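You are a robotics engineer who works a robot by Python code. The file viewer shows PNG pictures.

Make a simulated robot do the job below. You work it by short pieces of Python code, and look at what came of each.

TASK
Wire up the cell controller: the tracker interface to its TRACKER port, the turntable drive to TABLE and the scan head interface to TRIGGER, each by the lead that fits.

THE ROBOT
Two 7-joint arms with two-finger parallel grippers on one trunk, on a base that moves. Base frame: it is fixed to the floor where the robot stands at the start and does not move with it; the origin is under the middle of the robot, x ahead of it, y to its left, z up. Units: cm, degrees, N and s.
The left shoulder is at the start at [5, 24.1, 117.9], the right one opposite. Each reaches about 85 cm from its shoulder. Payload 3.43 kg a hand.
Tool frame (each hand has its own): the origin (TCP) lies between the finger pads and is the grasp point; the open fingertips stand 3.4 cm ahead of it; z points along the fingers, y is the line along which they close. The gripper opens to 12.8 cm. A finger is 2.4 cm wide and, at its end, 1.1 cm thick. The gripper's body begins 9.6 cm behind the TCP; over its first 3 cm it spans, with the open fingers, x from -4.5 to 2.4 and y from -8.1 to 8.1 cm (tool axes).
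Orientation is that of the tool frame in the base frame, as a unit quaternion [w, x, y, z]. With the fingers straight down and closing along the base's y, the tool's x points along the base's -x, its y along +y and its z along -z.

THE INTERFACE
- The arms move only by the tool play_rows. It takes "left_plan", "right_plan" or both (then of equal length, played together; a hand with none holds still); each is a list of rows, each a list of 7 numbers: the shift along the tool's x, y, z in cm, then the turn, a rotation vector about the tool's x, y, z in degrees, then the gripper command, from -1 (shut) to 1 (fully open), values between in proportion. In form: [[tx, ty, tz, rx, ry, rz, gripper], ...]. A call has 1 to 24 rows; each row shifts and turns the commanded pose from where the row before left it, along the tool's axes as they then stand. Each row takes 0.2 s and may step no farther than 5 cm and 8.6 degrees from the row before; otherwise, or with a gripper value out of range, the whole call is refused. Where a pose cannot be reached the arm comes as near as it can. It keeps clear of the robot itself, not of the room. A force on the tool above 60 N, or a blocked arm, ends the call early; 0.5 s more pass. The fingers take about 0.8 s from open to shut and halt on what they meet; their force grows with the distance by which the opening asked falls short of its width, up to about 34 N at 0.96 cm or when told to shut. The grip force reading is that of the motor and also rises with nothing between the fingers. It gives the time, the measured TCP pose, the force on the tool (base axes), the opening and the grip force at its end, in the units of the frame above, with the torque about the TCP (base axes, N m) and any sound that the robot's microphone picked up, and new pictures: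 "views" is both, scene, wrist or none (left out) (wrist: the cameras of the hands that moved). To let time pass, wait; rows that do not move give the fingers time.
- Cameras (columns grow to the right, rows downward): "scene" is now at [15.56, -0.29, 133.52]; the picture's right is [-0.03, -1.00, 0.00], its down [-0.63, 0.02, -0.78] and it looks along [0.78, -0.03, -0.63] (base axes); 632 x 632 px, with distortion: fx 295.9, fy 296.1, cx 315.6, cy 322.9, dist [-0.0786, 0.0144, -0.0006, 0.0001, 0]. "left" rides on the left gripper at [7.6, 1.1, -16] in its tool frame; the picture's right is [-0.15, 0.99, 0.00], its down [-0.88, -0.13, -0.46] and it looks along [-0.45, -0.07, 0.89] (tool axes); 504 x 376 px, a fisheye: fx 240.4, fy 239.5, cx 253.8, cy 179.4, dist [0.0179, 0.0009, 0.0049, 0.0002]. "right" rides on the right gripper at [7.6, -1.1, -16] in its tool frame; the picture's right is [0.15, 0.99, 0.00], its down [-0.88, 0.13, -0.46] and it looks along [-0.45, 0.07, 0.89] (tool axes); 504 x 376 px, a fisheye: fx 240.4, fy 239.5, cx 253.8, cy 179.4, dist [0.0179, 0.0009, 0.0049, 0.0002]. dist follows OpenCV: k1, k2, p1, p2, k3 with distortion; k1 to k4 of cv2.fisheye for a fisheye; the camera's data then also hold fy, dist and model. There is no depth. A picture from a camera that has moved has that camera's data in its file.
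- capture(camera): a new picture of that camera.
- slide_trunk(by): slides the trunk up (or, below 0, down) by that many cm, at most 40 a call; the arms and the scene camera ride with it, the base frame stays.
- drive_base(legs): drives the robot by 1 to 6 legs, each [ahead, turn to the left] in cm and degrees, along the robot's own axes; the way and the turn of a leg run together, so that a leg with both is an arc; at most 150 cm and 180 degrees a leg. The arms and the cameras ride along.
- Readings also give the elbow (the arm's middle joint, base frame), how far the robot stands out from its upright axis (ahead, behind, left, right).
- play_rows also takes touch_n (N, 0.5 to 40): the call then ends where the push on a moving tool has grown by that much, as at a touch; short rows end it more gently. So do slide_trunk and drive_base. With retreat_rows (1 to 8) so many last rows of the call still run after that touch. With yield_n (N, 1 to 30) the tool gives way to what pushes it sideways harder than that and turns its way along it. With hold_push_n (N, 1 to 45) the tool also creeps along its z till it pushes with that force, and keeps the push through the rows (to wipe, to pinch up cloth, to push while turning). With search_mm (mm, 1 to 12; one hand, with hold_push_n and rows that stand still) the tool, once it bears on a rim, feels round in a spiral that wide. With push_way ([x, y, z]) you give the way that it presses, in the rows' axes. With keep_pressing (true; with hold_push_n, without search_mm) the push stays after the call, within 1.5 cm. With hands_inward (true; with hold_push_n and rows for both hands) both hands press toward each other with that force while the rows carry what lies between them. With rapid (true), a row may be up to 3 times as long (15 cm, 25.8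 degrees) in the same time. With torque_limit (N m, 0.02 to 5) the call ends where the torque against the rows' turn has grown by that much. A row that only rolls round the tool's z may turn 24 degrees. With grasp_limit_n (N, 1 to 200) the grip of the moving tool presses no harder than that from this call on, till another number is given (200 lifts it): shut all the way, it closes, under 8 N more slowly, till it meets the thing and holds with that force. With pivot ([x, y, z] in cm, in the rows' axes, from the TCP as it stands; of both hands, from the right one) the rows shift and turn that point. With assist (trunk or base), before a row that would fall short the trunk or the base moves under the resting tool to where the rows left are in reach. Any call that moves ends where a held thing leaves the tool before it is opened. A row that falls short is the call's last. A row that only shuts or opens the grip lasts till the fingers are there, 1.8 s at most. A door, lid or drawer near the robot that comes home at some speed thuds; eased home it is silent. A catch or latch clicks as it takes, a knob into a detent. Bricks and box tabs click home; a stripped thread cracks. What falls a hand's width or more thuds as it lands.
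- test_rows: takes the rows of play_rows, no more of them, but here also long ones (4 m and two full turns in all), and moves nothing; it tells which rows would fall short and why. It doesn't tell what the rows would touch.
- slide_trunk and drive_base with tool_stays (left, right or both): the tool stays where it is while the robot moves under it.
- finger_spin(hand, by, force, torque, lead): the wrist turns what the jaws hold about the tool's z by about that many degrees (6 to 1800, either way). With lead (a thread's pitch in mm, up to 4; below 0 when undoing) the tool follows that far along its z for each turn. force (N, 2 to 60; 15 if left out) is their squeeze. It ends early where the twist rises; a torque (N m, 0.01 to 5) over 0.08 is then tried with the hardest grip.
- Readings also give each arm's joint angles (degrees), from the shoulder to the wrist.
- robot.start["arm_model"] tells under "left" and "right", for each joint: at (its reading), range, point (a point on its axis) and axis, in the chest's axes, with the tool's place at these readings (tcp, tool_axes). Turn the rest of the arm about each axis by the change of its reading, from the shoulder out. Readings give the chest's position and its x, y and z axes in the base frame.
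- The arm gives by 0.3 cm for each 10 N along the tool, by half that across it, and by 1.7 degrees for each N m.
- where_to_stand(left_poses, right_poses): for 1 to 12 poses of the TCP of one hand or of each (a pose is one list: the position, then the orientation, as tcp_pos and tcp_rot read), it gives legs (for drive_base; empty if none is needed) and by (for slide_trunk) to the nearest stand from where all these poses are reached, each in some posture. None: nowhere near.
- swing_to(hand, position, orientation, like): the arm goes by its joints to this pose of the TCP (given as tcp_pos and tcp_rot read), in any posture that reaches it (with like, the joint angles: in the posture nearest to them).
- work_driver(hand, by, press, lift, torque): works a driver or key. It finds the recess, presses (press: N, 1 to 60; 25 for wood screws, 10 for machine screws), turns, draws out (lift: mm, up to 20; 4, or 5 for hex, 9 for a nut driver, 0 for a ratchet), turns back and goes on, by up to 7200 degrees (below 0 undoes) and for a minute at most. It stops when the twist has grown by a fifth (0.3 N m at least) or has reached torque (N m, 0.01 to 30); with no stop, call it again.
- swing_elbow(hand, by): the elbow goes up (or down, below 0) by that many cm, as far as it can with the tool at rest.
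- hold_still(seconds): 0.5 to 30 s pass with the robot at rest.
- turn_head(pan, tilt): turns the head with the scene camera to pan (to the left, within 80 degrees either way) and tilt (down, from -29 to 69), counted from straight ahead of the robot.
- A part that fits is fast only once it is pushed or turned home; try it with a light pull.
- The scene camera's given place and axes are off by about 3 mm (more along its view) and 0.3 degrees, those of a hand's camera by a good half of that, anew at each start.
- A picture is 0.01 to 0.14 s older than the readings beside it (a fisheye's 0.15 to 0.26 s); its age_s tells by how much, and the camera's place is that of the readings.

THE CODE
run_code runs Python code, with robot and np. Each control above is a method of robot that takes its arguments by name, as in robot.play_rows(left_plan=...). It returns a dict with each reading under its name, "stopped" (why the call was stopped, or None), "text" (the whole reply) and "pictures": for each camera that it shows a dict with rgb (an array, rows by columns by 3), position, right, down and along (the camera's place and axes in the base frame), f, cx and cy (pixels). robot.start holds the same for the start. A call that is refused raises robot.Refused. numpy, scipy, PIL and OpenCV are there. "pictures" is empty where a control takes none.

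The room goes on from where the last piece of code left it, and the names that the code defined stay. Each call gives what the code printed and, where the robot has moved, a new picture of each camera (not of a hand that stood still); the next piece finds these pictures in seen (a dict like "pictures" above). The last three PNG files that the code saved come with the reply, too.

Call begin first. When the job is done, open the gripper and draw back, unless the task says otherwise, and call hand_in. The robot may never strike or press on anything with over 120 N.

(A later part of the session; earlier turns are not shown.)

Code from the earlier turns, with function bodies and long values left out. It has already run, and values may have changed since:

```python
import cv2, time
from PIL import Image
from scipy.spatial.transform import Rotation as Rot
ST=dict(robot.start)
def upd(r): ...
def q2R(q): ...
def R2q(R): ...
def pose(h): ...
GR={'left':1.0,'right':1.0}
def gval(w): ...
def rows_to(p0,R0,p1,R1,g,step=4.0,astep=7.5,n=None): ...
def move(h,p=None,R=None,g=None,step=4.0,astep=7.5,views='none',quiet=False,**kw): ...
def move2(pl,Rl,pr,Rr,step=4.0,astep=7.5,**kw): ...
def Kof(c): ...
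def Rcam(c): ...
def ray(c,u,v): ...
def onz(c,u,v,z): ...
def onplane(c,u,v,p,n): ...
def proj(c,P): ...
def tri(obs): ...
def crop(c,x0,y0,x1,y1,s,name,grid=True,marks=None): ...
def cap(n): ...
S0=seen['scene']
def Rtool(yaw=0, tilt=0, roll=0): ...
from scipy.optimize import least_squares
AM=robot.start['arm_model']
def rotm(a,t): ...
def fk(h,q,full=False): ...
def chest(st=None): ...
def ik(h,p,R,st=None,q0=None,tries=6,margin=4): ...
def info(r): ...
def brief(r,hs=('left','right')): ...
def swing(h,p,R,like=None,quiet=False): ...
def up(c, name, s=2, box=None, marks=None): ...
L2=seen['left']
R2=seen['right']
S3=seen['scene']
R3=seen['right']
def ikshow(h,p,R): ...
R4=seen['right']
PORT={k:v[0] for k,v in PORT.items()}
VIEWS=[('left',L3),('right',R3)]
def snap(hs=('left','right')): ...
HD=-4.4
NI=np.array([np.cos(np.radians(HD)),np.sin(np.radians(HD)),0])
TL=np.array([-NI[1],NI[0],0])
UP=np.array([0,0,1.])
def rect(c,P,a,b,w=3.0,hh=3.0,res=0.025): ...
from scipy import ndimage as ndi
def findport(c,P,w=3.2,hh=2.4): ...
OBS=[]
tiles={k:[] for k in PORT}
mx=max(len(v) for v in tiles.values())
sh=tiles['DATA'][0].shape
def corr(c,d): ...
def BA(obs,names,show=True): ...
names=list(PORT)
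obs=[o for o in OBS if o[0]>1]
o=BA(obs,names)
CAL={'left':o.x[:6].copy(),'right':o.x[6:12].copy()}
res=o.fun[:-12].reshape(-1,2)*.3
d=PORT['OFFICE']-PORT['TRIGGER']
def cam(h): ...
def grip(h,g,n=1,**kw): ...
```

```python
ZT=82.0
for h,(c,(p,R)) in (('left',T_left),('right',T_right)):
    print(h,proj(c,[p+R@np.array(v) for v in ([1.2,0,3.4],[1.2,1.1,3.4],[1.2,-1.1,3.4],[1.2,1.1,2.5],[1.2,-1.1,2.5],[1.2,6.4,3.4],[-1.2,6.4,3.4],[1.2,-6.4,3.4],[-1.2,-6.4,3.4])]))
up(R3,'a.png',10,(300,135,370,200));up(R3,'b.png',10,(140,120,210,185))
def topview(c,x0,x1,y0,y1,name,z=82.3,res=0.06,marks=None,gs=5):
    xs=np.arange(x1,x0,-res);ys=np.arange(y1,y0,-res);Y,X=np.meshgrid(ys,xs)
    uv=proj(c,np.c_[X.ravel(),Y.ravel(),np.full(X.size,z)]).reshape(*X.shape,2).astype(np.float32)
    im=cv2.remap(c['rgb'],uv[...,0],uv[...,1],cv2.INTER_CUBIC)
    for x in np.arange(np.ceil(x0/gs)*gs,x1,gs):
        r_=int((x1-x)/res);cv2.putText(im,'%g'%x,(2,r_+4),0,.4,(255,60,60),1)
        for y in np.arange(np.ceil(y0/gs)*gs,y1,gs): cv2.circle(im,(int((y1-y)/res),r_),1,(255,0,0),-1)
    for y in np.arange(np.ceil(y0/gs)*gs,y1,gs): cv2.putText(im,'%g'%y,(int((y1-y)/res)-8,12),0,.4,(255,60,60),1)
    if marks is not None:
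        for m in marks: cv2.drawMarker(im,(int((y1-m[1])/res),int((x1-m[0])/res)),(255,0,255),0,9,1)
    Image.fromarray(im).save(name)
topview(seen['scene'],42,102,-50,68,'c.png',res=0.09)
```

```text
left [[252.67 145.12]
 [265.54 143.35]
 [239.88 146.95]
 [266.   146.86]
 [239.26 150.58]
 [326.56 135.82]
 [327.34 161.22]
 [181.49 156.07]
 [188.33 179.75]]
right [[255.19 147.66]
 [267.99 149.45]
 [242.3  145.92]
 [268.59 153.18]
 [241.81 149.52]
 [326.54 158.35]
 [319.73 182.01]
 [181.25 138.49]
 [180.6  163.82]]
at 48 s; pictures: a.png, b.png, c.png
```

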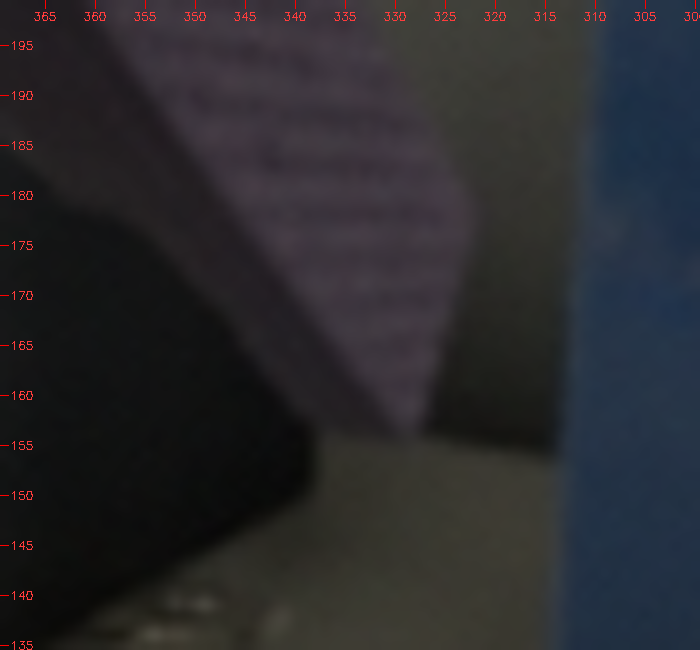

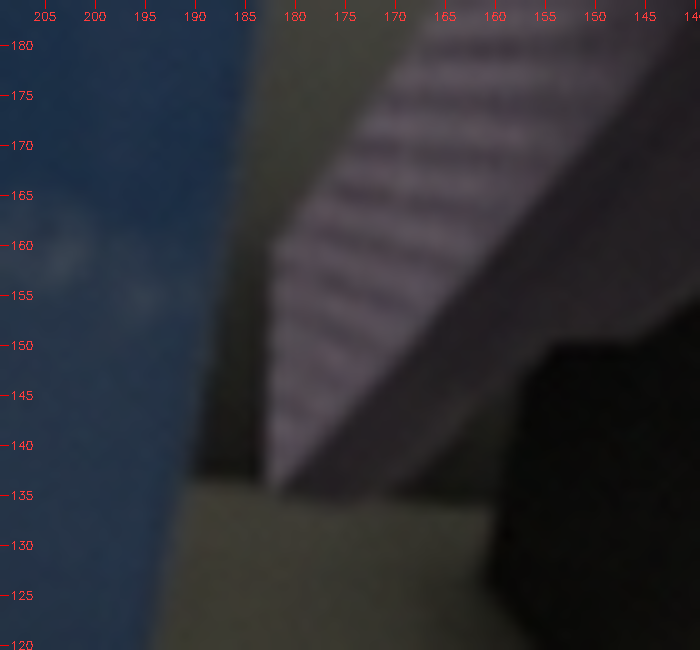

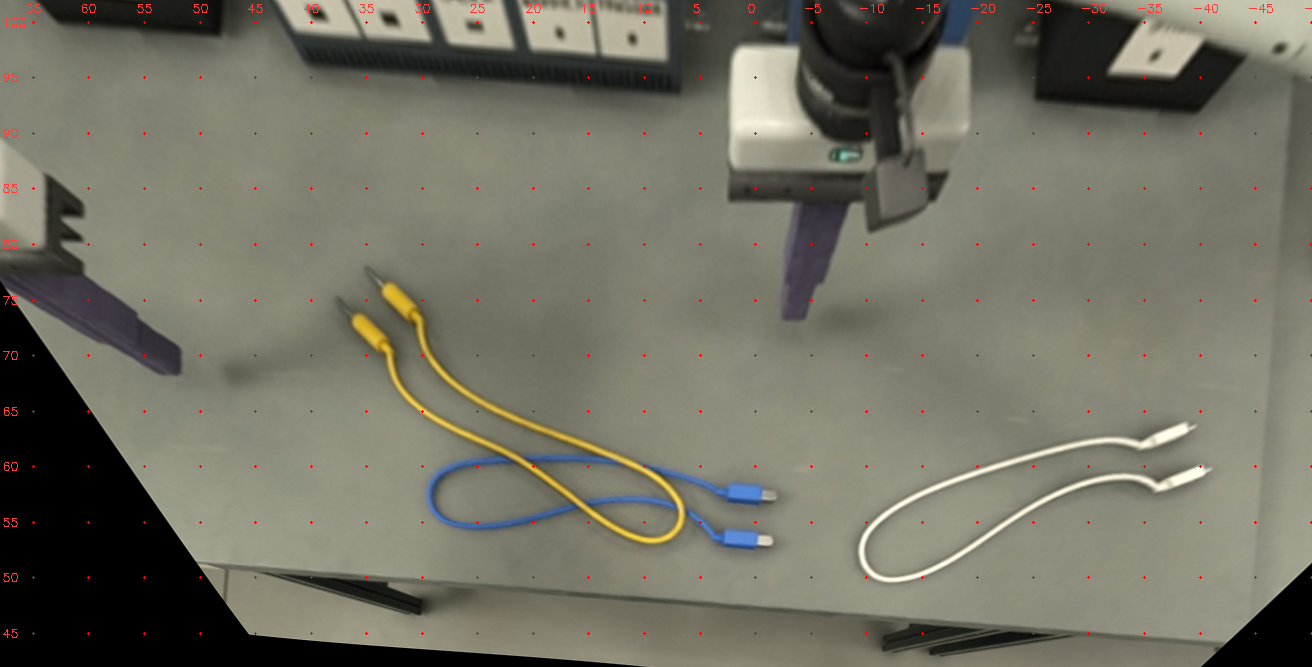

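```python
up(L2,'a.png',14,(315,122,355,172));up(L2,'b.png',14,(160,143,200,193))
def side(ims,name): 
    ims=[np.array(Image.open(i)) for i in ims];H=max(i.shape[0] for i in ims)
    Image.fromarray(np.hstack([np.pad(i,((0,H-i.shape[0]),(0,6),(0,0))) for i in ims])).save(name)
side(['a.png','b.png'],'l.png')
up(R2,'a.png',14,(310,143,350,193));up(R2,'b.png',14,(160,122,200,172));side(['a.png','b.png'],'r.png')
import os;os.remove('a.png');os.remove('b.png')
```

```text
at 48 s; pictures: l.png, r.png
```

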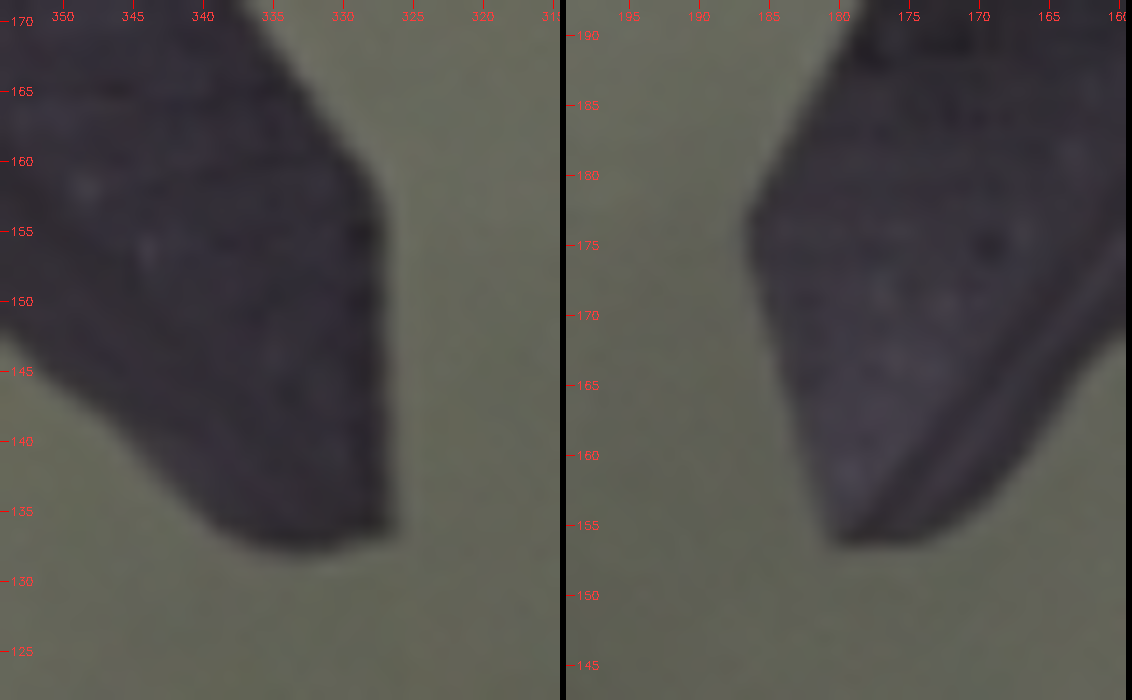

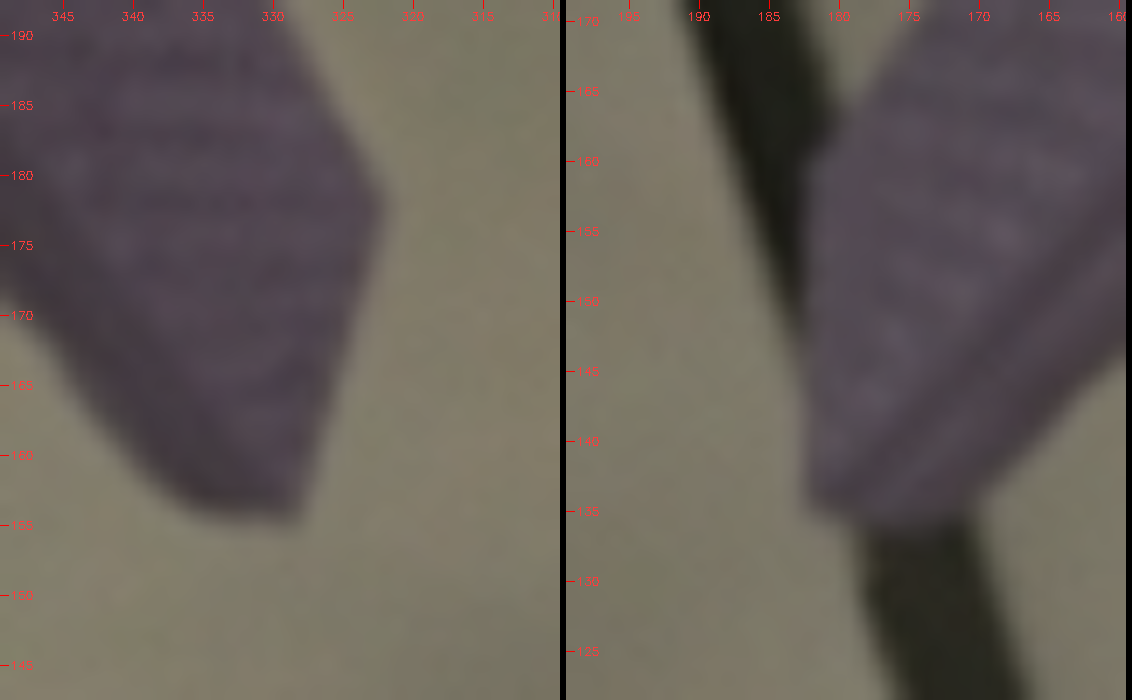

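```python
FC={'left':[(326,132.7),(327,157.7),(180.8,153.4),(187,176.5)],'right':[(328,155),(321.7,178.5),(182.5,135),(182.2,160)]}
FT=np.array([[1.2,6.4,3.4],[-1.2,6.4,3.4],[1.2,-6.4,3.4],[-1.2,-6.4,3.4]])
RAWT={}
for h in('left','right'):
    r=upd(robot.hold_still(seconds=0.5));c=cap(h);p,R=pose(h)
    ct=dict(c);ct['position']=R.T@(c['position']-p);ct['right'],ct['down'],ct['along']=(R.T@Rcam(c)).T;ct.pop('rgb');RAWT[h]=ct
    print(h,ct['position'],proj(ct,FT)-FC[h])
def BA2(obs,names):
    def f(x):
        cal={'left':x[:6],'right':x[6:12]};P=x[12:].reshape(-1,3);res=[]
        for i,k,uv in obs:
            h,c=VIEWS[i];res+=list((proj(corr(c,cal[h]),P[names.index(k)])[0]-uv)/0.4)
        for h in cal: res+=list(((proj(corr(RAWT[h],cal[h]),FT)-FC[h])/0.7).ravel())
        pr=np.array([.17]*3+[.2]*3)
        return np.r_[res,x[:6]/pr,x[6:12]/pr]
    o=least_squares(f,np.r_[np.zeros(12),np.ravel([PORT[k] for k in names])],loss='soft_l1')
    sd=np.sqrt(np.diag(np.linalg.inv(o.jac.T@o.jac)))
    print('rms px',np.sqrt(np.mean(o.fun[:-28]**2))*.4,o.fun[-28:-12]*.7);print(o.x[:6],sd[:6]);print(o.x[6:12],sd[6:12])
    for j,k in enumerate(names):print(k,o.x[12+3*j:15+3*j],sd[12+3*j:15+3*j])
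    return o
o=BA2(obs,names)
for j,k in enumerate(names):PORT[k]=o.x[12+3*j:15+3*j].copy()
CAL={'left':o.x[:6].copy(),'right':o.x[6:12].copy()}
```

```text
left [  7.46   1.19 -16.06] [[-0.81 -0.89]
 [-0.89 -0.36]
 [-0.54 -0.97]
 [ 0.12 -0.3 ]]
right [  7.75  -1.17 -15.91] [[-0.78  1.53]
 [-1.36  1.71]
 [-0.44  1.17]
 [-0.94  1.58]]
rms px 0.35316361088107034 [-0.38 -0.63 -0.5  -0.15  0.01 -0.87  0.65 -0.23 -0.38  1.11 -0.9   1.35
  0.11  0.89 -0.42  1.34]
[-0.03 -0.03 -0.03 -0.06 -0.03 -0.04] [0.05 0.06 0.04 0.13 0.11 0.05]
[-0.03  0.14 -0.01  0.31 -0.04  0.07] [0.06 0.09 0.06 0.19 0.11 0.05]
DATA [99.03 54.98 86.3 ] [0.18 0.09 0.1 ]
TRACKER [95.03 30.25 86.27] [0.07 0.04 0.06]
TABLE [94.47 23.27 86.26] [0.07 0.05 0.06]
TRIGGER [93.41 10.3  86.26] [0.06 0.04 0.06]
ENCODER [92.62 -9.8  86.39] [0.07 0.05 0.06]
SYNC [ 91.82 -32.76  86.4 ] [0.11 0.05 0.08]
OFFICE [95.5  36.21 86.27] [0.08 0.05 0.06]
BARRIER [93.9  16.27 86.26] [0.06 0.05 0.06]
at 49 s; pictures: scene
```

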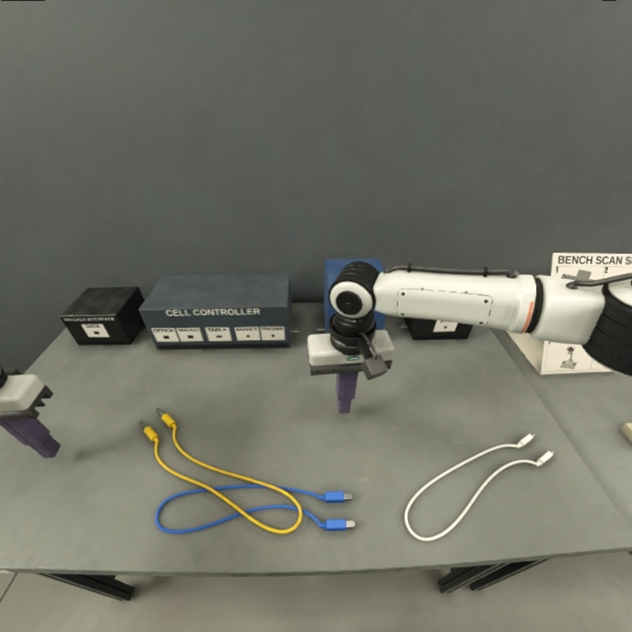

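```python
MOUNT={}
for h in('left','right'):
    c=robot.start['pictures'][h];m=AM[h]
    Rc=Rot.from_euler('z',0.1,degrees=True).as_matrix()
    p=np.array(robot.start['chest position'])+Rc@np.array(m['tcp']);R=Rc@np.array(m['tool_axes']).T
    MOUNT[h]=(R.T@(c['position']-p),R.T@Rcam(c));print(h,MOUNT[h][0].round(3));print(np.array2string(MOUNT[h][1].T,precision=4))
def tool_from(c,h):
    t,Rm=MOUNT[h];R=Rot.from_matrix(Rcam(c)@Rm.T).as_matrix();return np.array(c['position'])-R@t,R
for d in ([0,0,0],[0,0,-1],[0,0,-1],[0,1,0],[0,-1,0],[1,0,0],[-1,0,0],[0,0,1],[0,0,1]):
    r=upd(robot.play_rows(right_plan=[[*d,0,0,0,-1]]));c=cap('right');p,R=tool_from(c,'right')
    r2=upd(robot.hold_still(seconds=0.5));c=cap('right');p2,R_=tool_from(c,'right')
    print(d,r['right_tcp_pos'],p,r2['right_tcp_pos'],p2,r2['chest position'],np.degrees(Rot.from_matrix(R_.T@pose('right')[1]).as_rotvec()))
```

```text
left [  7.57   1.02 -15.95]
[[-0.1472  0.989  -0.0005]
 [-0.8802 -0.1312 -0.4562]
 [-0.4512 -0.0667  0.8898]]
right [  7.61  -1.21 -15.99]
[[ 0.144   0.9895 -0.0004]
 [-0.8801  0.1279 -0.4574]
 [-0.4525  0.0663  0.8894]]
[0, 0, 0] [72.16, -3.05, 88.57] [71.98 -2.99 88.47] [72.15, -3.05, 88.57] [71.98 -2.99 88.47] [23.92, 7.28, 118.02] [-0.02 -0.11  0.2 ]
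[0, 0, -1] [72.19, -3.08, 89.32] [72.12 -3.07 89.3 ] [72.16, -3.07, 89.33] [72.08 -3.06 89.32] [23.92, 7.28, 118.02] [ 0.03 -0.04  0.14]
[0, 0, -1] [72.25, -3.16, 90.32] [72.13 -3.05 90.34] [72.27, -3.14, 90.33] [72.14 -3.03 90.34] [23.92, 7.28, 118.02] [ 0.09 -0.07  0.24]
[0, 1, 0] [72.14, -1.98, 90.45] [72.13 -2.12 90.32] [72.14, -1.98, 90.44] [72.12 -2.11 90.3 ] [23.92, 7.27, 118.02] [-0.05 -0.17  0.18]
[0, -1, 0] [72.16, -3.17, 90.36] [72.02 -3.16 90.43] [72.15, -3.18, 90.36] [72.01 -3.18 90.42] [23.92, 7.28, 118.02] [-0.06 -0.11  0.21]
[1, 0, 0] [71.2, -3.2, 90.45] [71.   -3.05 90.33] [71.24, -3.2, 90.43] [71.12 -3.17 90.37] [23.92, 7.28, 118.02] [-0.05 -0.15  0.16]
[-1, 0, 0] [72.14, -3.12, 90.3] [72.17 -3.24 90.18] [72.12, -3.14, 90.31] [72.15 -3.25 90.2 ] [23.92, 7.28, 118.04] [-0.05 -0.    0.25]
[0, 0, 1] [72.23, -3.21, 89.35] [71.99 -3.13 89.6 ] [72.21, -3.2, 89.33] [71.98 -3.13 89.57] [23.92, 7.28, 118.04] [-0.02 -0.1   0.13]
[0, 0, 1] [72.22, -3.16, 88.48] [72.01 -3.11 88.38] [72.22, -3.16, 88.48] [72.01 -3.11 88.37] [23.92, 7.28, 118.04] [-0.08 -0.12  0.19]
at 59 s; pictures: scene
```

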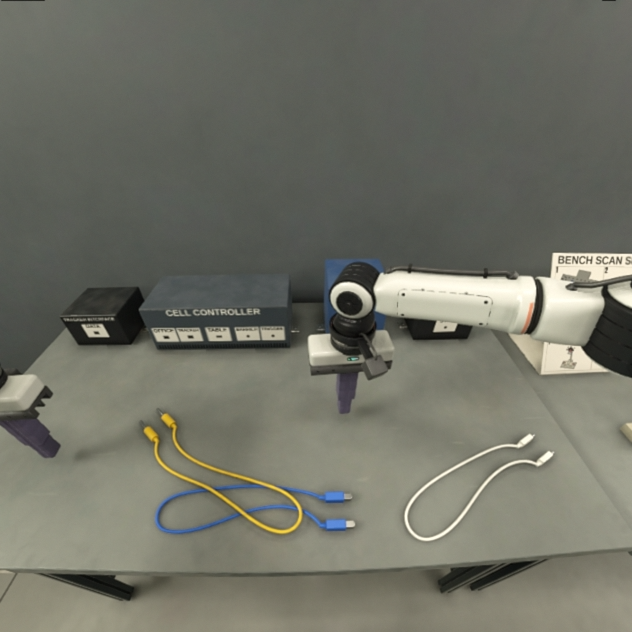

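```python
for h,s in(('left',1),('right',-1)):
    ct=RAWT[h];ct['position']=np.array([7.6,1.1*s,-16.]);ct['right']=np.array([-.1456*s,.9893,0]);ct['along']=np.array([-.452,-.0665*s,.8896]);ct['down']=np.cross(ct['along'],ct['right'])
o=BA2(obs,names)
for j,k in enumerate(names):PORT[k]=o.x[12+3*j:15+3*j].copy()
CAL={'left':o.x[:6].copy(),'right':o.x[6:12].copy()}
print('sign',onz(S3,541,374,82),onz(S3,517,330,82),tri([(S3,553,250),(S0,502,221)]))
for yaw in(-90,90):
    for p,t in (([53.4,9.5,85.5],0),([62,12,100],0),([72,8,108],0),([80,-22,116],0),([76,-40,87],0)):
        ikshow('right',p,Rtool(yaw,t))
```

```text
rms px 0.36367285170655234 [ 0.11  0.72 -0.09  1.17  0.43  0.19  1.    0.86 -0.49 -0.62 -0.92 -0.39
  0.13 -0.39 -0.3   0.02]
[-0.    0.07 -0.02  0.06 -0.09  0.  ] [0.06 0.06 0.04 0.12 0.11 0.05]
[-0.05 -0.03 -0.03  0.04 -0.07  0.15] [0.06 0.06 0.06 0.14 0.11 0.05]
DATA [99.11 54.99 86.3 ] [0.18 0.09 0.1 ]
TRACKER [95.05 30.23 86.29] [0.07 0.04 0.05]
TABLE [94.48 23.26 86.29] [0.07 0.05 0.06]
TRIGGER [93.41 10.27 86.25] [0.06 0.04 0.05]
ENCODER [92.59 -9.83 86.37] [0.06 0.05 0.05]
SYNC [ 91.77 -32.8   86.36] [0.1  0.05 0.07]
OFFICE [95.52 36.2  86.3 ] [0.09 0.05 0.06]
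BARRIER [93.9  16.24 86.26] [0.07 0.05 0.05]
sign [ 77.38 -51.07  82.  ] [ 92.9  -55.28  82.  ] (array([ 95.45, -56.39, 104.67]), [0.18, 0.18])
right 3.35 [  45.    4.  -69.  107.   49. -111.  168.] [ 27.35 -24.69 -21.57]
right 0.0 [ 120.   -3. -111.   91.  122.  -70.  168.] [ 32.04 -20.6   14.88]
right 0.0 [108.   1. -91.  67. 107. -97. 153.] [ 34.53 -22.47   9.51]
right 0.0 [ 113.   25.  -93.   49.  101. -109.  111.] [ 31.66 -35.37  11.31]
right 0.0 [ 87.  51. -99.  62.  94. -78.  97.] [ 26.04 -46.91  -1.58]
right 0.0 [  84.    4. -102.  110.   80.  -80.   13.] [ 35.85 -24.54  -3.65]
right 0.0 [ 98.   1. -88.  91.  98. -92.  -4.] [ 35.74 -22.55   4.17]
right 0.0 [ 104.    1.  -85.   67.  101. -100.  -26.] [ 35.   -22.41   7.87]
right 0.0 [ 111.   25.  -88.   49.   98. -111.  -69.] [ 31.92 -35.38  10.65]
right 0.0 [ 86.  51. -98.  62.  93. -79. -83.] [ 25.98 -46.94  -1.86]
at 59 s; pictures: none, as the robot has not moved
```

```python
move('left',[66,50,98],Rtool(0,10),g=gval(4))
move('right',[62,3,96],Rtool(45,0),g=gval(2.4))
r=move('right',[53.6,9.5,89],Rtool(90,0))
def look(h):
    upd(robot.hold_still(seconds=0.5));return cam(h)
c=look('right');print(ST['right_joint angles'],ST['right_elbow'])
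topview(c,45,68,-5,25,'a.png',z=82.25,res=0.03,gs=2)
```

```text
left p [66.0, 50.03, 97.99] q [0.089, 0.003, 0.996, 0.001] F [1.3, -0.5, 0.2] T [0.02, 0.05, -0.04] open 4.01 gf 0.0
right p [62.14, 2.97, 95.97] q [0.003, -0.383, 0.924, -0.001] F [0.7, 0.2, 0.5] T [0.02, 0.07, -0.02] open 2.38 gf 0.0
right p [53.37, 9.45, 89.06] q [-0.001, -0.706, 0.708, 0.003] F [0.4, -0.3, -0.9] T [0.01, -0.03, -0.01] open 2.38 gf 0.2
[88.8, 4.6, -99.1, 111.2, 85.7, -81.8, 12.9] [57.82, -19.73, 116.9]
at 64 s; pictures: scene, right, left, a.png
```

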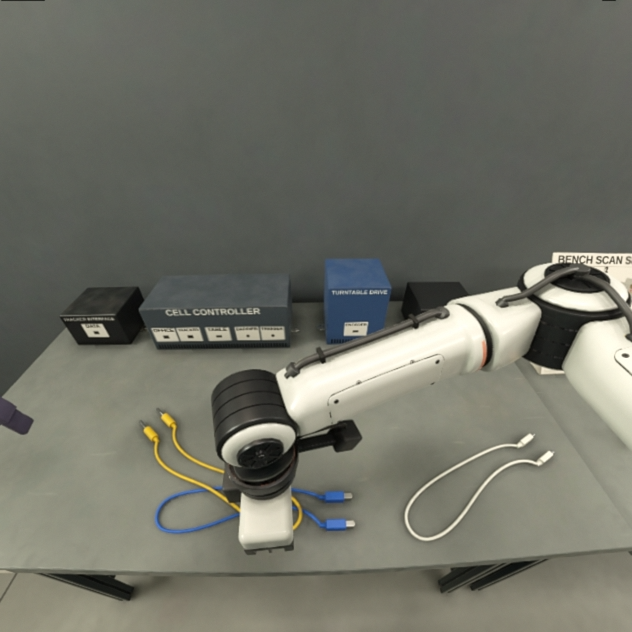

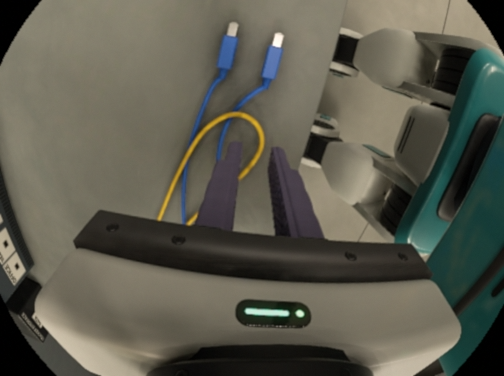

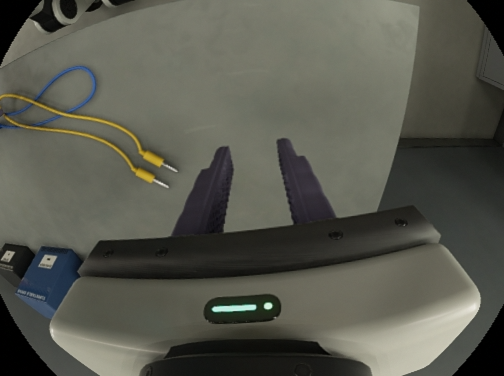

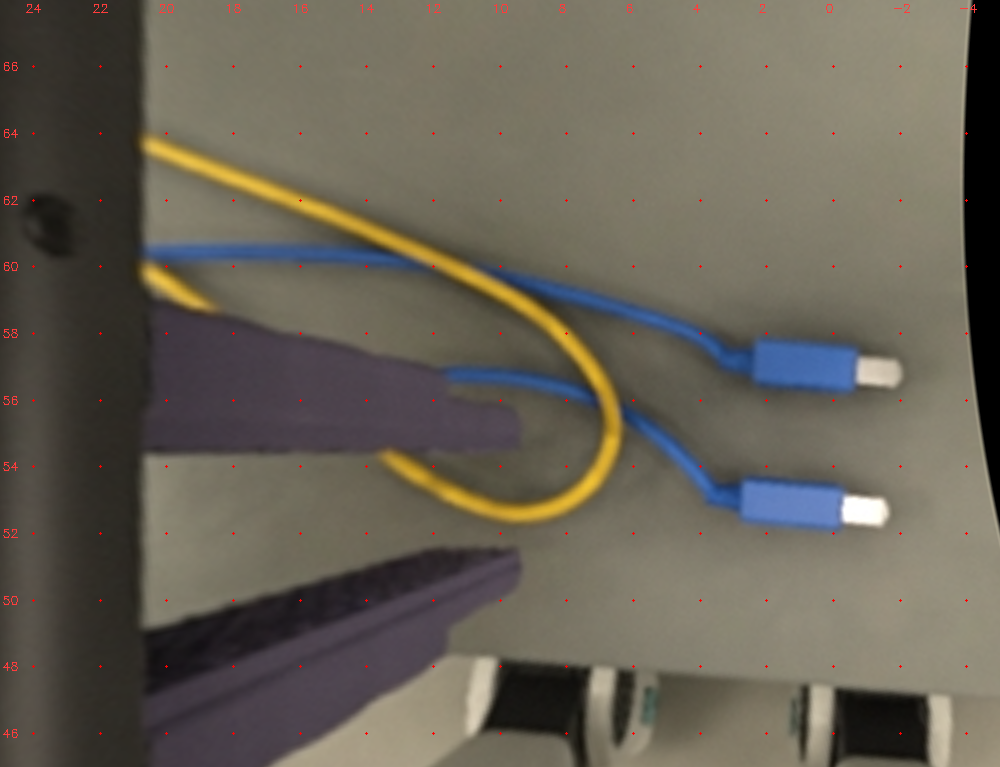

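```python
R=Rtool(90,0)
move('right',[52.75,9.2,86.5],R)
move('right',[52.75,9.2,85.5],R,step=0.3,touch_n=3)
grip('right',-1,grasp_limit_n=15)
move('right',[53.5,9.5,92],R,step=1.5)
```

```text
right p [52.6, 9.34, 86.67] q [-0.001, -0.706, 0.708, 0.003] F [0.3, 0.5, -0.9] T [-0.02, 0.0, 0.01] open 2.38 gf 0.1
right p [52.84, 8.97, 85.35] q [0.0, -0.706, 0.708, -0.002] F [0.3, 0.6, 0.6] T [0.02, 0.02, 0.01] open 2.38 gf 0.0
STOPPED: stopped in row 4 (right hand): the force on the tool changed by as much as was asked; the commanded pose now lies on the row's line, as far along as the tool got
  >> stopped in row 4 (right hand): the force on the tool changed by as much as was asked; the commanded pose now lies on the row's line, as far along as the tool got
right p [52.83, 8.99, 85.36] q [-0.002, -0.707, 0.707, -0.005] F [0.1, 0.2, 0.4] T [0.03, 0.0, 0.01] open 0.38 gf 13.4
right p [53.51, 9.45, 92.16] q [0.002, 0.709, -0.705, -0.002] F [-0.3, 0.7, 0.0] T [-0.01, -0.04, -0.02] open 0.38 gf 12.8
at 70 s; pictures: scene, right
```

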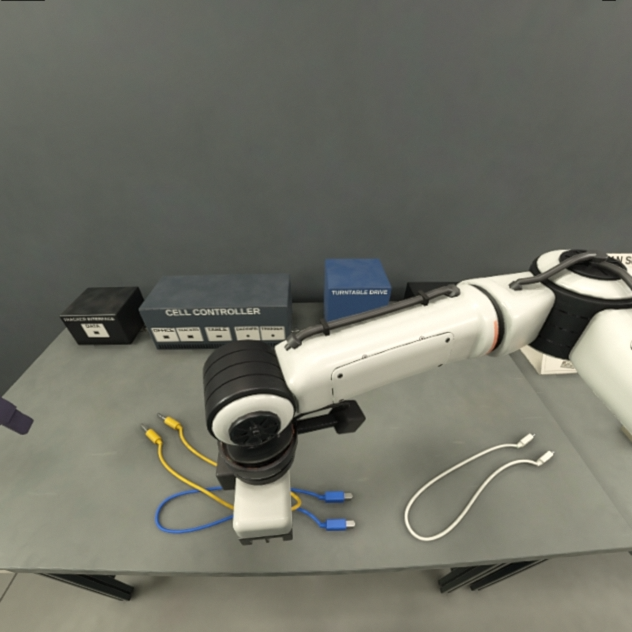

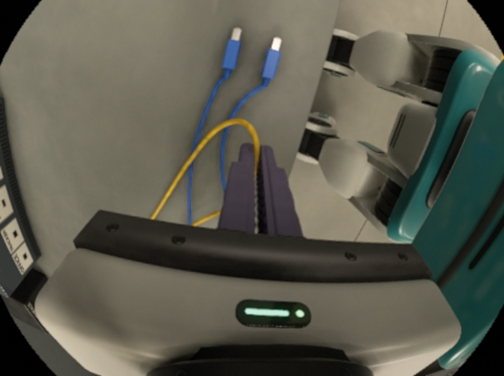

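```python
move('right',[63,11,99],Rtool(80,0),step=2)
move('right',[74,5,100],Rtool(70,0),step=2)
r=move('right',[80,-12,102],Rtool(70,0),step=2)
```

```text
right p [62.98, 10.92, 99.04] q [0.005, -0.641, 0.767, -0.001] F [-0.4, 0.1, -0.3] T [0.01, -0.02, 0.0] open 0.38 gf 12.6
right p [74.08, 5.26, 99.7] q [-0.003, -0.572, 0.82, -0.004] F [-0.8, 0.4, 0.6] T [0.0, -0.02, 0.02] open 0.38 gf 13.2
right p [80.03, -12.1, 101.87] q [0.002, -0.575, 0.818, 0.004] F [0.1, 0.3, -0.8] T [0.0, -0.01, -0.02] open 0.38 gf 13.7
at 77 s; pictures: scene, right
```

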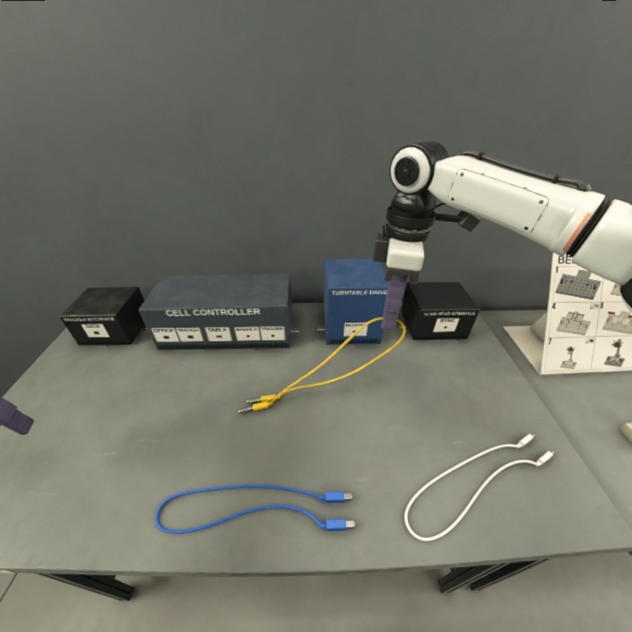

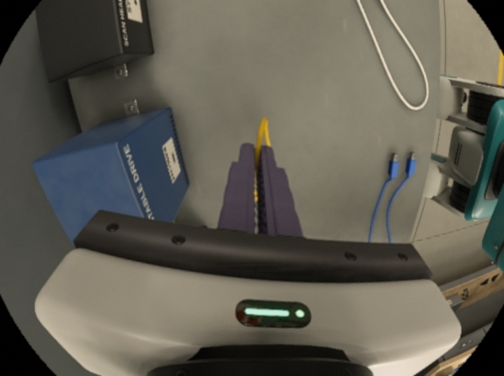

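```python
move('right',[82,-30,101],Rtool(75,0),step=2)
move('right',[81,-39,94],Rtool(85,0),step=2)
r=move('right',[81,-39.5,87.5],Rtool(85,0),step=1.5,touch_n=4)
```

```text
right p [81.93, -30.14, 101.28] q [-0.002, -0.608, 0.794, 0.0] F [-0.6, -0.3, -0.8] T [-0.03, -0.03, 0.03] open 0.38 gf 12.7
right p [81.18, -39.0, 93.89] q [0.001, -0.676, 0.737, -0.001] F [0.5, -0.2, -0.6] T [-0.01, -0.01, 0.02] open 0.38 gf 12.4
right p [80.89, -39.35, 87.57] q [0.001, -0.675, 0.738, -0.002] F [0.1, 1.1, 0.0] T [-0.02, -0.03, -0.03] open 0.38 gf 12.9
at 84 s; pictures: scene, right
```

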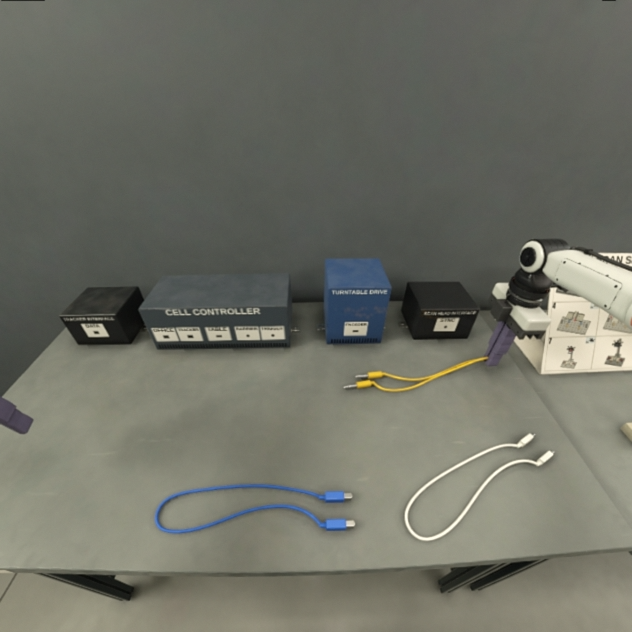

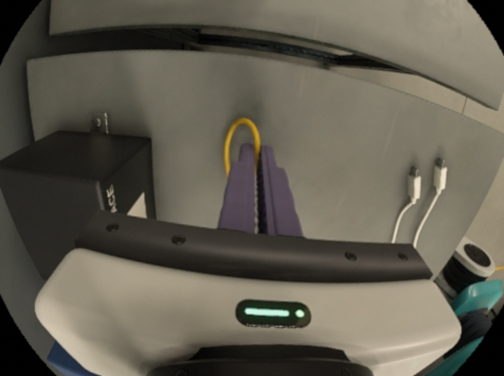

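```python
move('right',[81,-39.5,86.0],Rtool(85,0),step=0.7,touch_n=3)
grip('right',gval(2.5))
move('right',[80,-38,95],Rtool(85,0),step=2)
move('right',[66,-28,100],Rtool(0,20),g=gval(4))
ikshow('left',[55,1,88],Rtool(-4,45))
move('left',[60,15,98],Rtool(-4,30),g=1)
move('left',[56.5,1,88.5],Rtool(-15,35))
c=look('left');B1=c;up(c,'a.png',8,(195,60,315,160))
```

```text
right p [81.02, -39.44, 86.06] q [-0.002, -0.679, 0.734, 0.003] F [0.1, -0.1, -0.1] T [-0.03, -0.02, -0.02] open 0.38 gf 12.7
right p [81.17, -39.41, 86.06] q [-0.002, -0.678, 0.735, 0.003] F [1.0, 0.1, 0.0] T [0.02, 0.0, 0.05] open 2.47 gf 0.0
right p [79.85, -38.05, 94.9] q [-0.002, -0.675, 0.738, 0.0] F [0.2, -0.4, 0.2] T [0.0, 0.03, 0.02] open 2.47 gf 0.1
right p [65.81, -27.94, 99.97] q [0.178, 0.002, 0.984, 0.002] F [0.0, 0.4, -0.5] T [0.05, 0.02, 0.01] open 3.98 gf 0.1
left 0.0 [  79.   -9. -114.  123.   38. -111.  134.] [34.6  17.3  -6.47]
left p [62.2, 27.64, 97.87] q [0.197, 0.023, 0.98, -0.002] F [0.3, -0.7, 0.4] T [0.0, 0.0, -0.02] open 12.78 gf 0.1
  >> left hand out of reach, approached as far as the arm can: row 6 (row 6: joint 4 at its end (1 is at the shoulder); short by 0.9 cm and 1.0 degrees)
left p [62.21, 26.37, 97.5] q [0.196, 0.025, 0.98, -0.004] F [-0.3, 0.3, 0.6] T [-0.01, 0.02, 0.01] open 12.78 gf 0.2
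  >> left hand out of reach, approached as far as the arm can: row 1 (row 1: joint 4 at its end (1 is at the shoulder); short by 2.4 cm and 2.0 degrees)
at 94 s; pictures: scene, right, left, a.png
```

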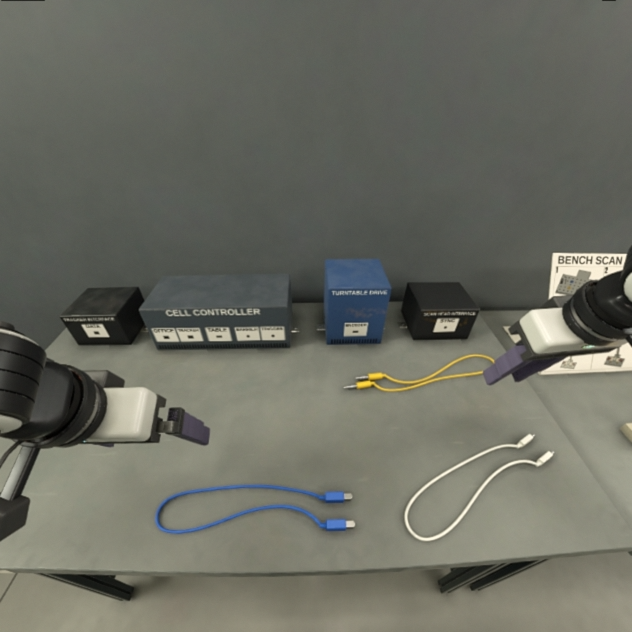

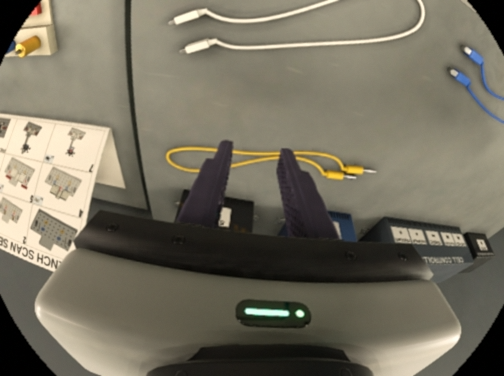

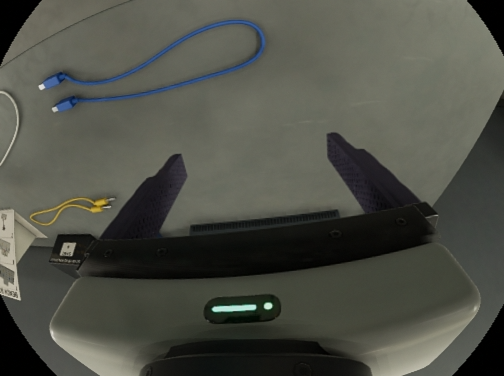

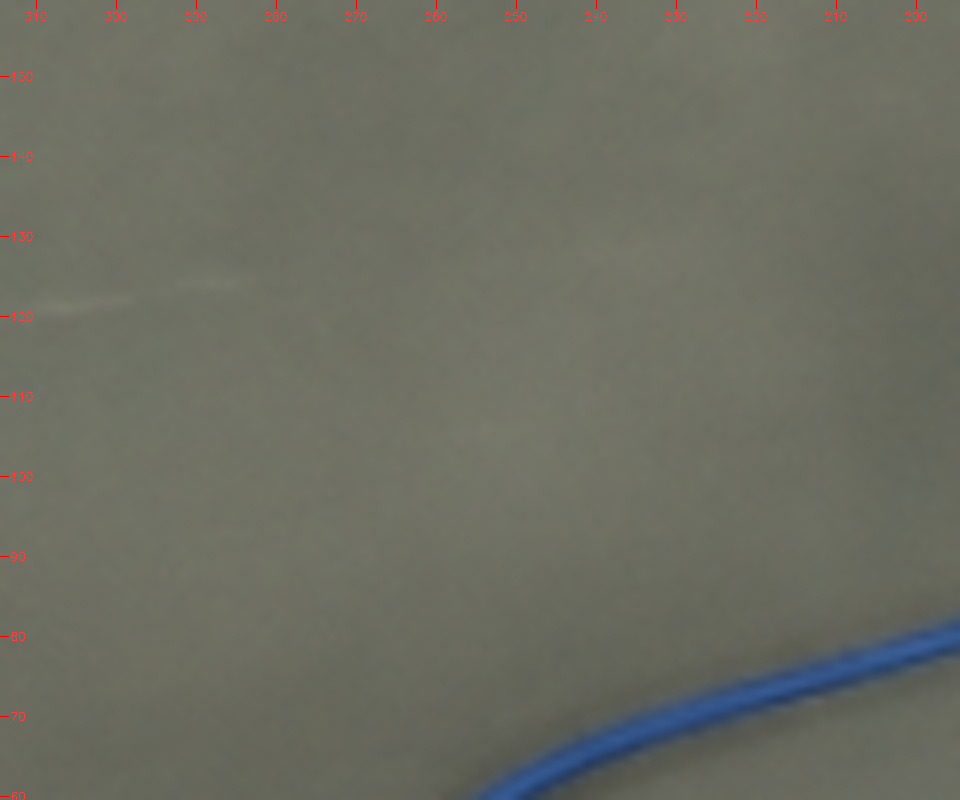

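```python
class Short(Exception):pass
def move(h,p=None,R=None,g=None,step=4.0,astep=7.5,views='none',quiet=False,test=True,**kw):
    p0,R0=pose(h)
    if p is None:p=p0
    if R is None:R=R0
    if g is not None: GR[h]=g
    rows=rows_to(p0,R0,p,R,GR[h],step,astep)
    if test:
        t=robot.test_rows(**{h+'_plan':rows_to(p0,R0,p,R,GR[h],n=min(24,len(rows)))})['text']
        if 'every row is in reach' not in t: raise Short(t)
    while rows:
        ch,rows=rows[:24],rows[24:]
        r=upd(robot.play_rows(**{h+'_plan':ch},**kw))
        if 'out of reach' in r['text']: brief(r,(h,));raise Short('fell short')
        if r['stopped']:break
    if not quiet or r['stopped']: brief(r,(h,))
    return r
def info(r):
    for l in r['text'].split('\n'):
        k=l.split(':')[0]
        if k.startswith(('time_s','left_','right_','trunk travel','robot x','stands out','chest','head pan','stopped in')) or 'joints allow' in k: continue
        print('  >>',l)
move('left',[70,35,97],Rtool(-4,20))
move('right',[60,-5,94],Rtool(20,20),g=1)
move('right',[56.5,0.5,88],Rtool(25,30))
B2=look('right');up(B2,'a.png',8,(195,60,315,160))
```

```text
left p [69.8, 35.09, 97.12] q [0.176, 0.035, 0.984, -0.01] F [0.2, 1.3, -0.5] T [0.0, -0.06, -0.02] open 12.78 gf 0.1
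right p [60.04, -4.65, 94.25] q [0.168, -0.167, 0.971, 0.027] F [0.3, 0.4, 0.2] T [0.03, 0.03, 0.0] open 12.8 gf 0.0
right p [56.63, 0.24, 87.96] q [0.253, -0.211, 0.942, 0.062] F [0.8, 0.4, -0.8] T [0.01, 0.0, 0.0] open 12.8 gf 0.0
at 99 s; pictures: scene, right, left, a.png
```

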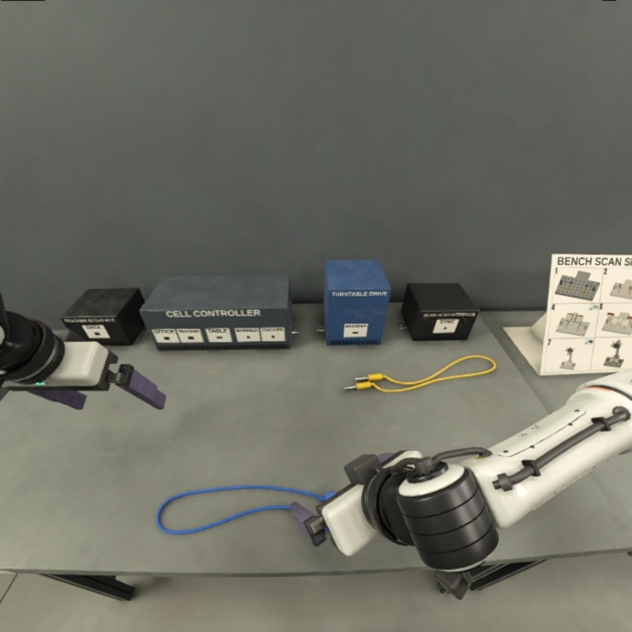

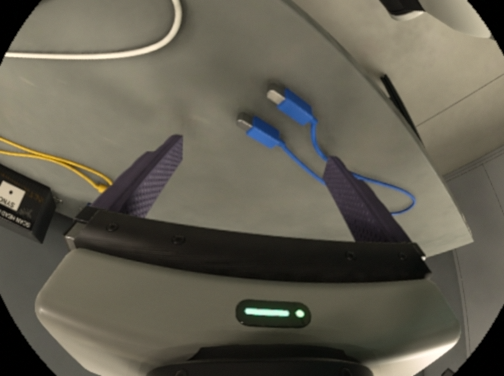

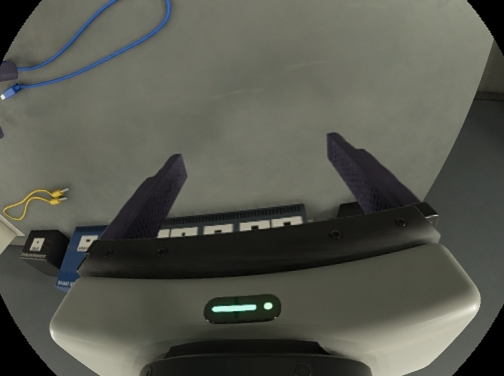

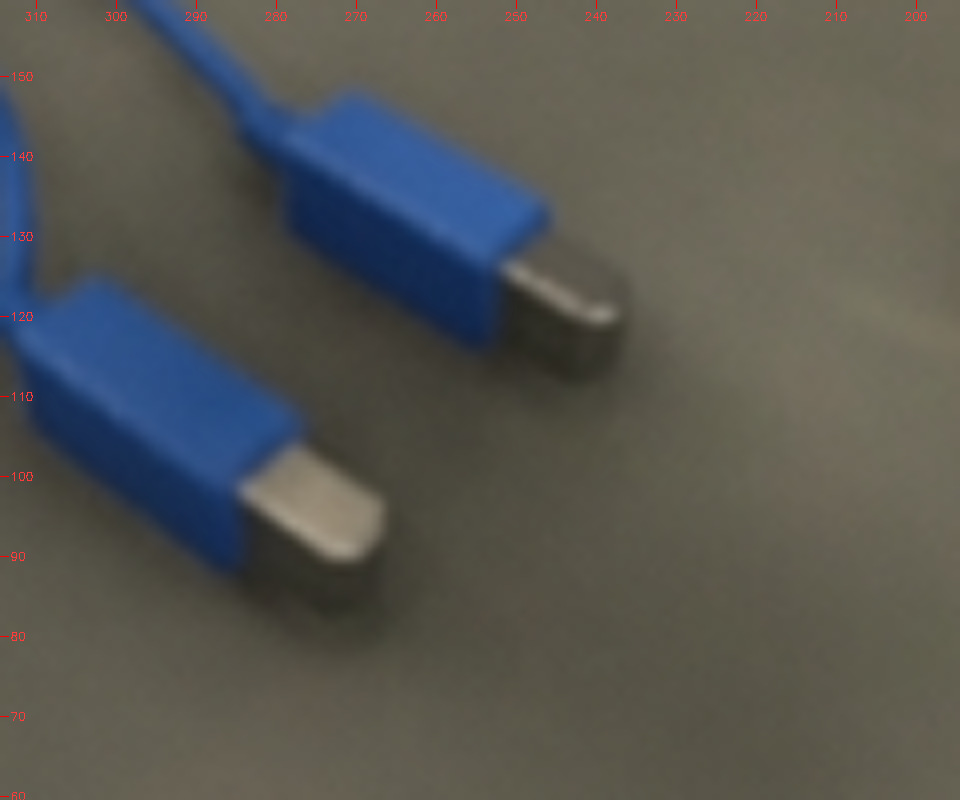

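```python
def height(c,bot,top):
    P=onz(c,*bot,ZT);zs=np.arange(0,3,.01);uv=proj(c,P+zs[:,None]*UP);i=np.argmin(np.linalg.norm(uv-top,axis=1));return P,zs[i],np.linalg.norm(uv[i]-top)
print(height(B2,(285,87.5),(285,98)),height(B2,(311,106),(312,118)),height(B2,(253.5,115.5),(253,126.5)),height(B2,(279,131),(279,142)))
for z in(83.4,):
    for uv in[(285,98),(312,118),(276,107),(302,125.5),(284.5,98.5),(277.5,104),(272,89.5),(266.3,96)]:print(uv,onz(B2,*uv,z))
R4c=corr(R4,CAL['right'])
print(height(R4c,(255,79),(253.5,91)),height(R4c,(287.5,87.5),(287,98.5)))
for uv in[(253.5,91),(287,98.5),(251,98),(284,106),(241,89.3),(241.5,93)]:print(uv,onz(R4c,*uv,83.45))
```

```text
(array([52.47, -0.15, 82.  ]), np.float64(1.3900000000000001), np.float64(0.5406883735738767)) (array([52.64,  2.77, 82.  ]), np.float64(1.52), np.float64(0.8640121656888832)) (array([56.5 , -0.53, 82.  ]), np.float64(1.4000000000000001), np.float64(0.5776777638868363)) (array([56.73,  2.45, 82.  ]), np.float64(1.4000000000000001), np.float64(0.05726490806559442))
(285, 98) [52.49 -0.18 83.4 ]
(312, 118) [52.76  2.8  83.4 ]
(276, 107) [53.61 -0.2  83.4 ]
(302, 125.5) [53.91  2.72 83.4 ]
(284.5, 98.5) [52.55 -0.18 83.4 ]
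(277.5, 104) [53.3  -0.28 83.4 ]
(272, 89.5) [52.43 -1.42 83.4 ]
(266.3, 96) [53.17 -1.41 83.4 ]
(array([ 58.43, -39.4 ,  82.  ]), np.float64(1.42), np.float64(0.03385551478742252)) (array([ 57.37, -36.76,  82.  ]), np.float64(1.3), np.float64(0.3942718673995038))
(253.5, 91) [ 58.4  -39.42  83.45]
(287, 98.5) [ 57.27 -36.9   83.45]
(251, 98) [ 59.21 -39.08  83.45]
(284, 106) [ 58.13 -36.44  83.45]
(241, 89.3) [ 58.88 -40.28  83.45]
(241.5, 93) [ 59.22 -40.01  83.45]
at 99 s; pictures: none, as the robot has not moved
```

```python
move('right',[58,-8,96],Rtool(40,15))
move('right',[50,-22,97],Rtool(95,25))
G1=look('right');Image.fromarray(cv2.resize(G1['rgb'],None,fx=2,fy=2,interpolation=cv2.INTER_CUBIC)).save('a.png')
def vview(c,P,a,w,hh,name,res=0.1):
    im,X,Y=rect(c,P,a,-UP,w,hh,res)
    for x in np.arange(-w/2,w/2+.1,5):
        for y in np.arange(-hh/2,hh/2+.1,5): cv2.circle(im,(int((x+w/2)/res),int((y+hh/2)/res)),1,(255,0,0),-1)
        cv2.putText(im,'%g'%round((P+a*x)[0]),(int((x+w/2)/res)-8,12),0,.4,(255,60,60),1)
    for y in np.arange(-hh/2,hh/2+.1,5):cv2.putText(im,'%g'%(P[2]-y),(2,int((y+hh/2)/res)+4),0,.4,(255,60,60),1)
    Image.fromarray(im).save(name)
vview(G1,np.array([40,3,80.]),np.array([1.,0,0]),60,70,'b.png')
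```

```text
right p [57.69, -7.97, 96.03] q [0.125, -0.34, 0.931, 0.045] F [-0.4, -0.2, 0.0] T [-0.02, -0.01, -0.01] open 12.8 gf 0.1
right p [50.03, -22.0, 97.1] q [-0.144, 0.721, -0.659, -0.159] F [-0.6, -0.1, -0.1] T [-0.03, 0.02, 0.0] open 12.8 gf 0.2
at 103 s; pictures: scene, right, a.png, b.png
```

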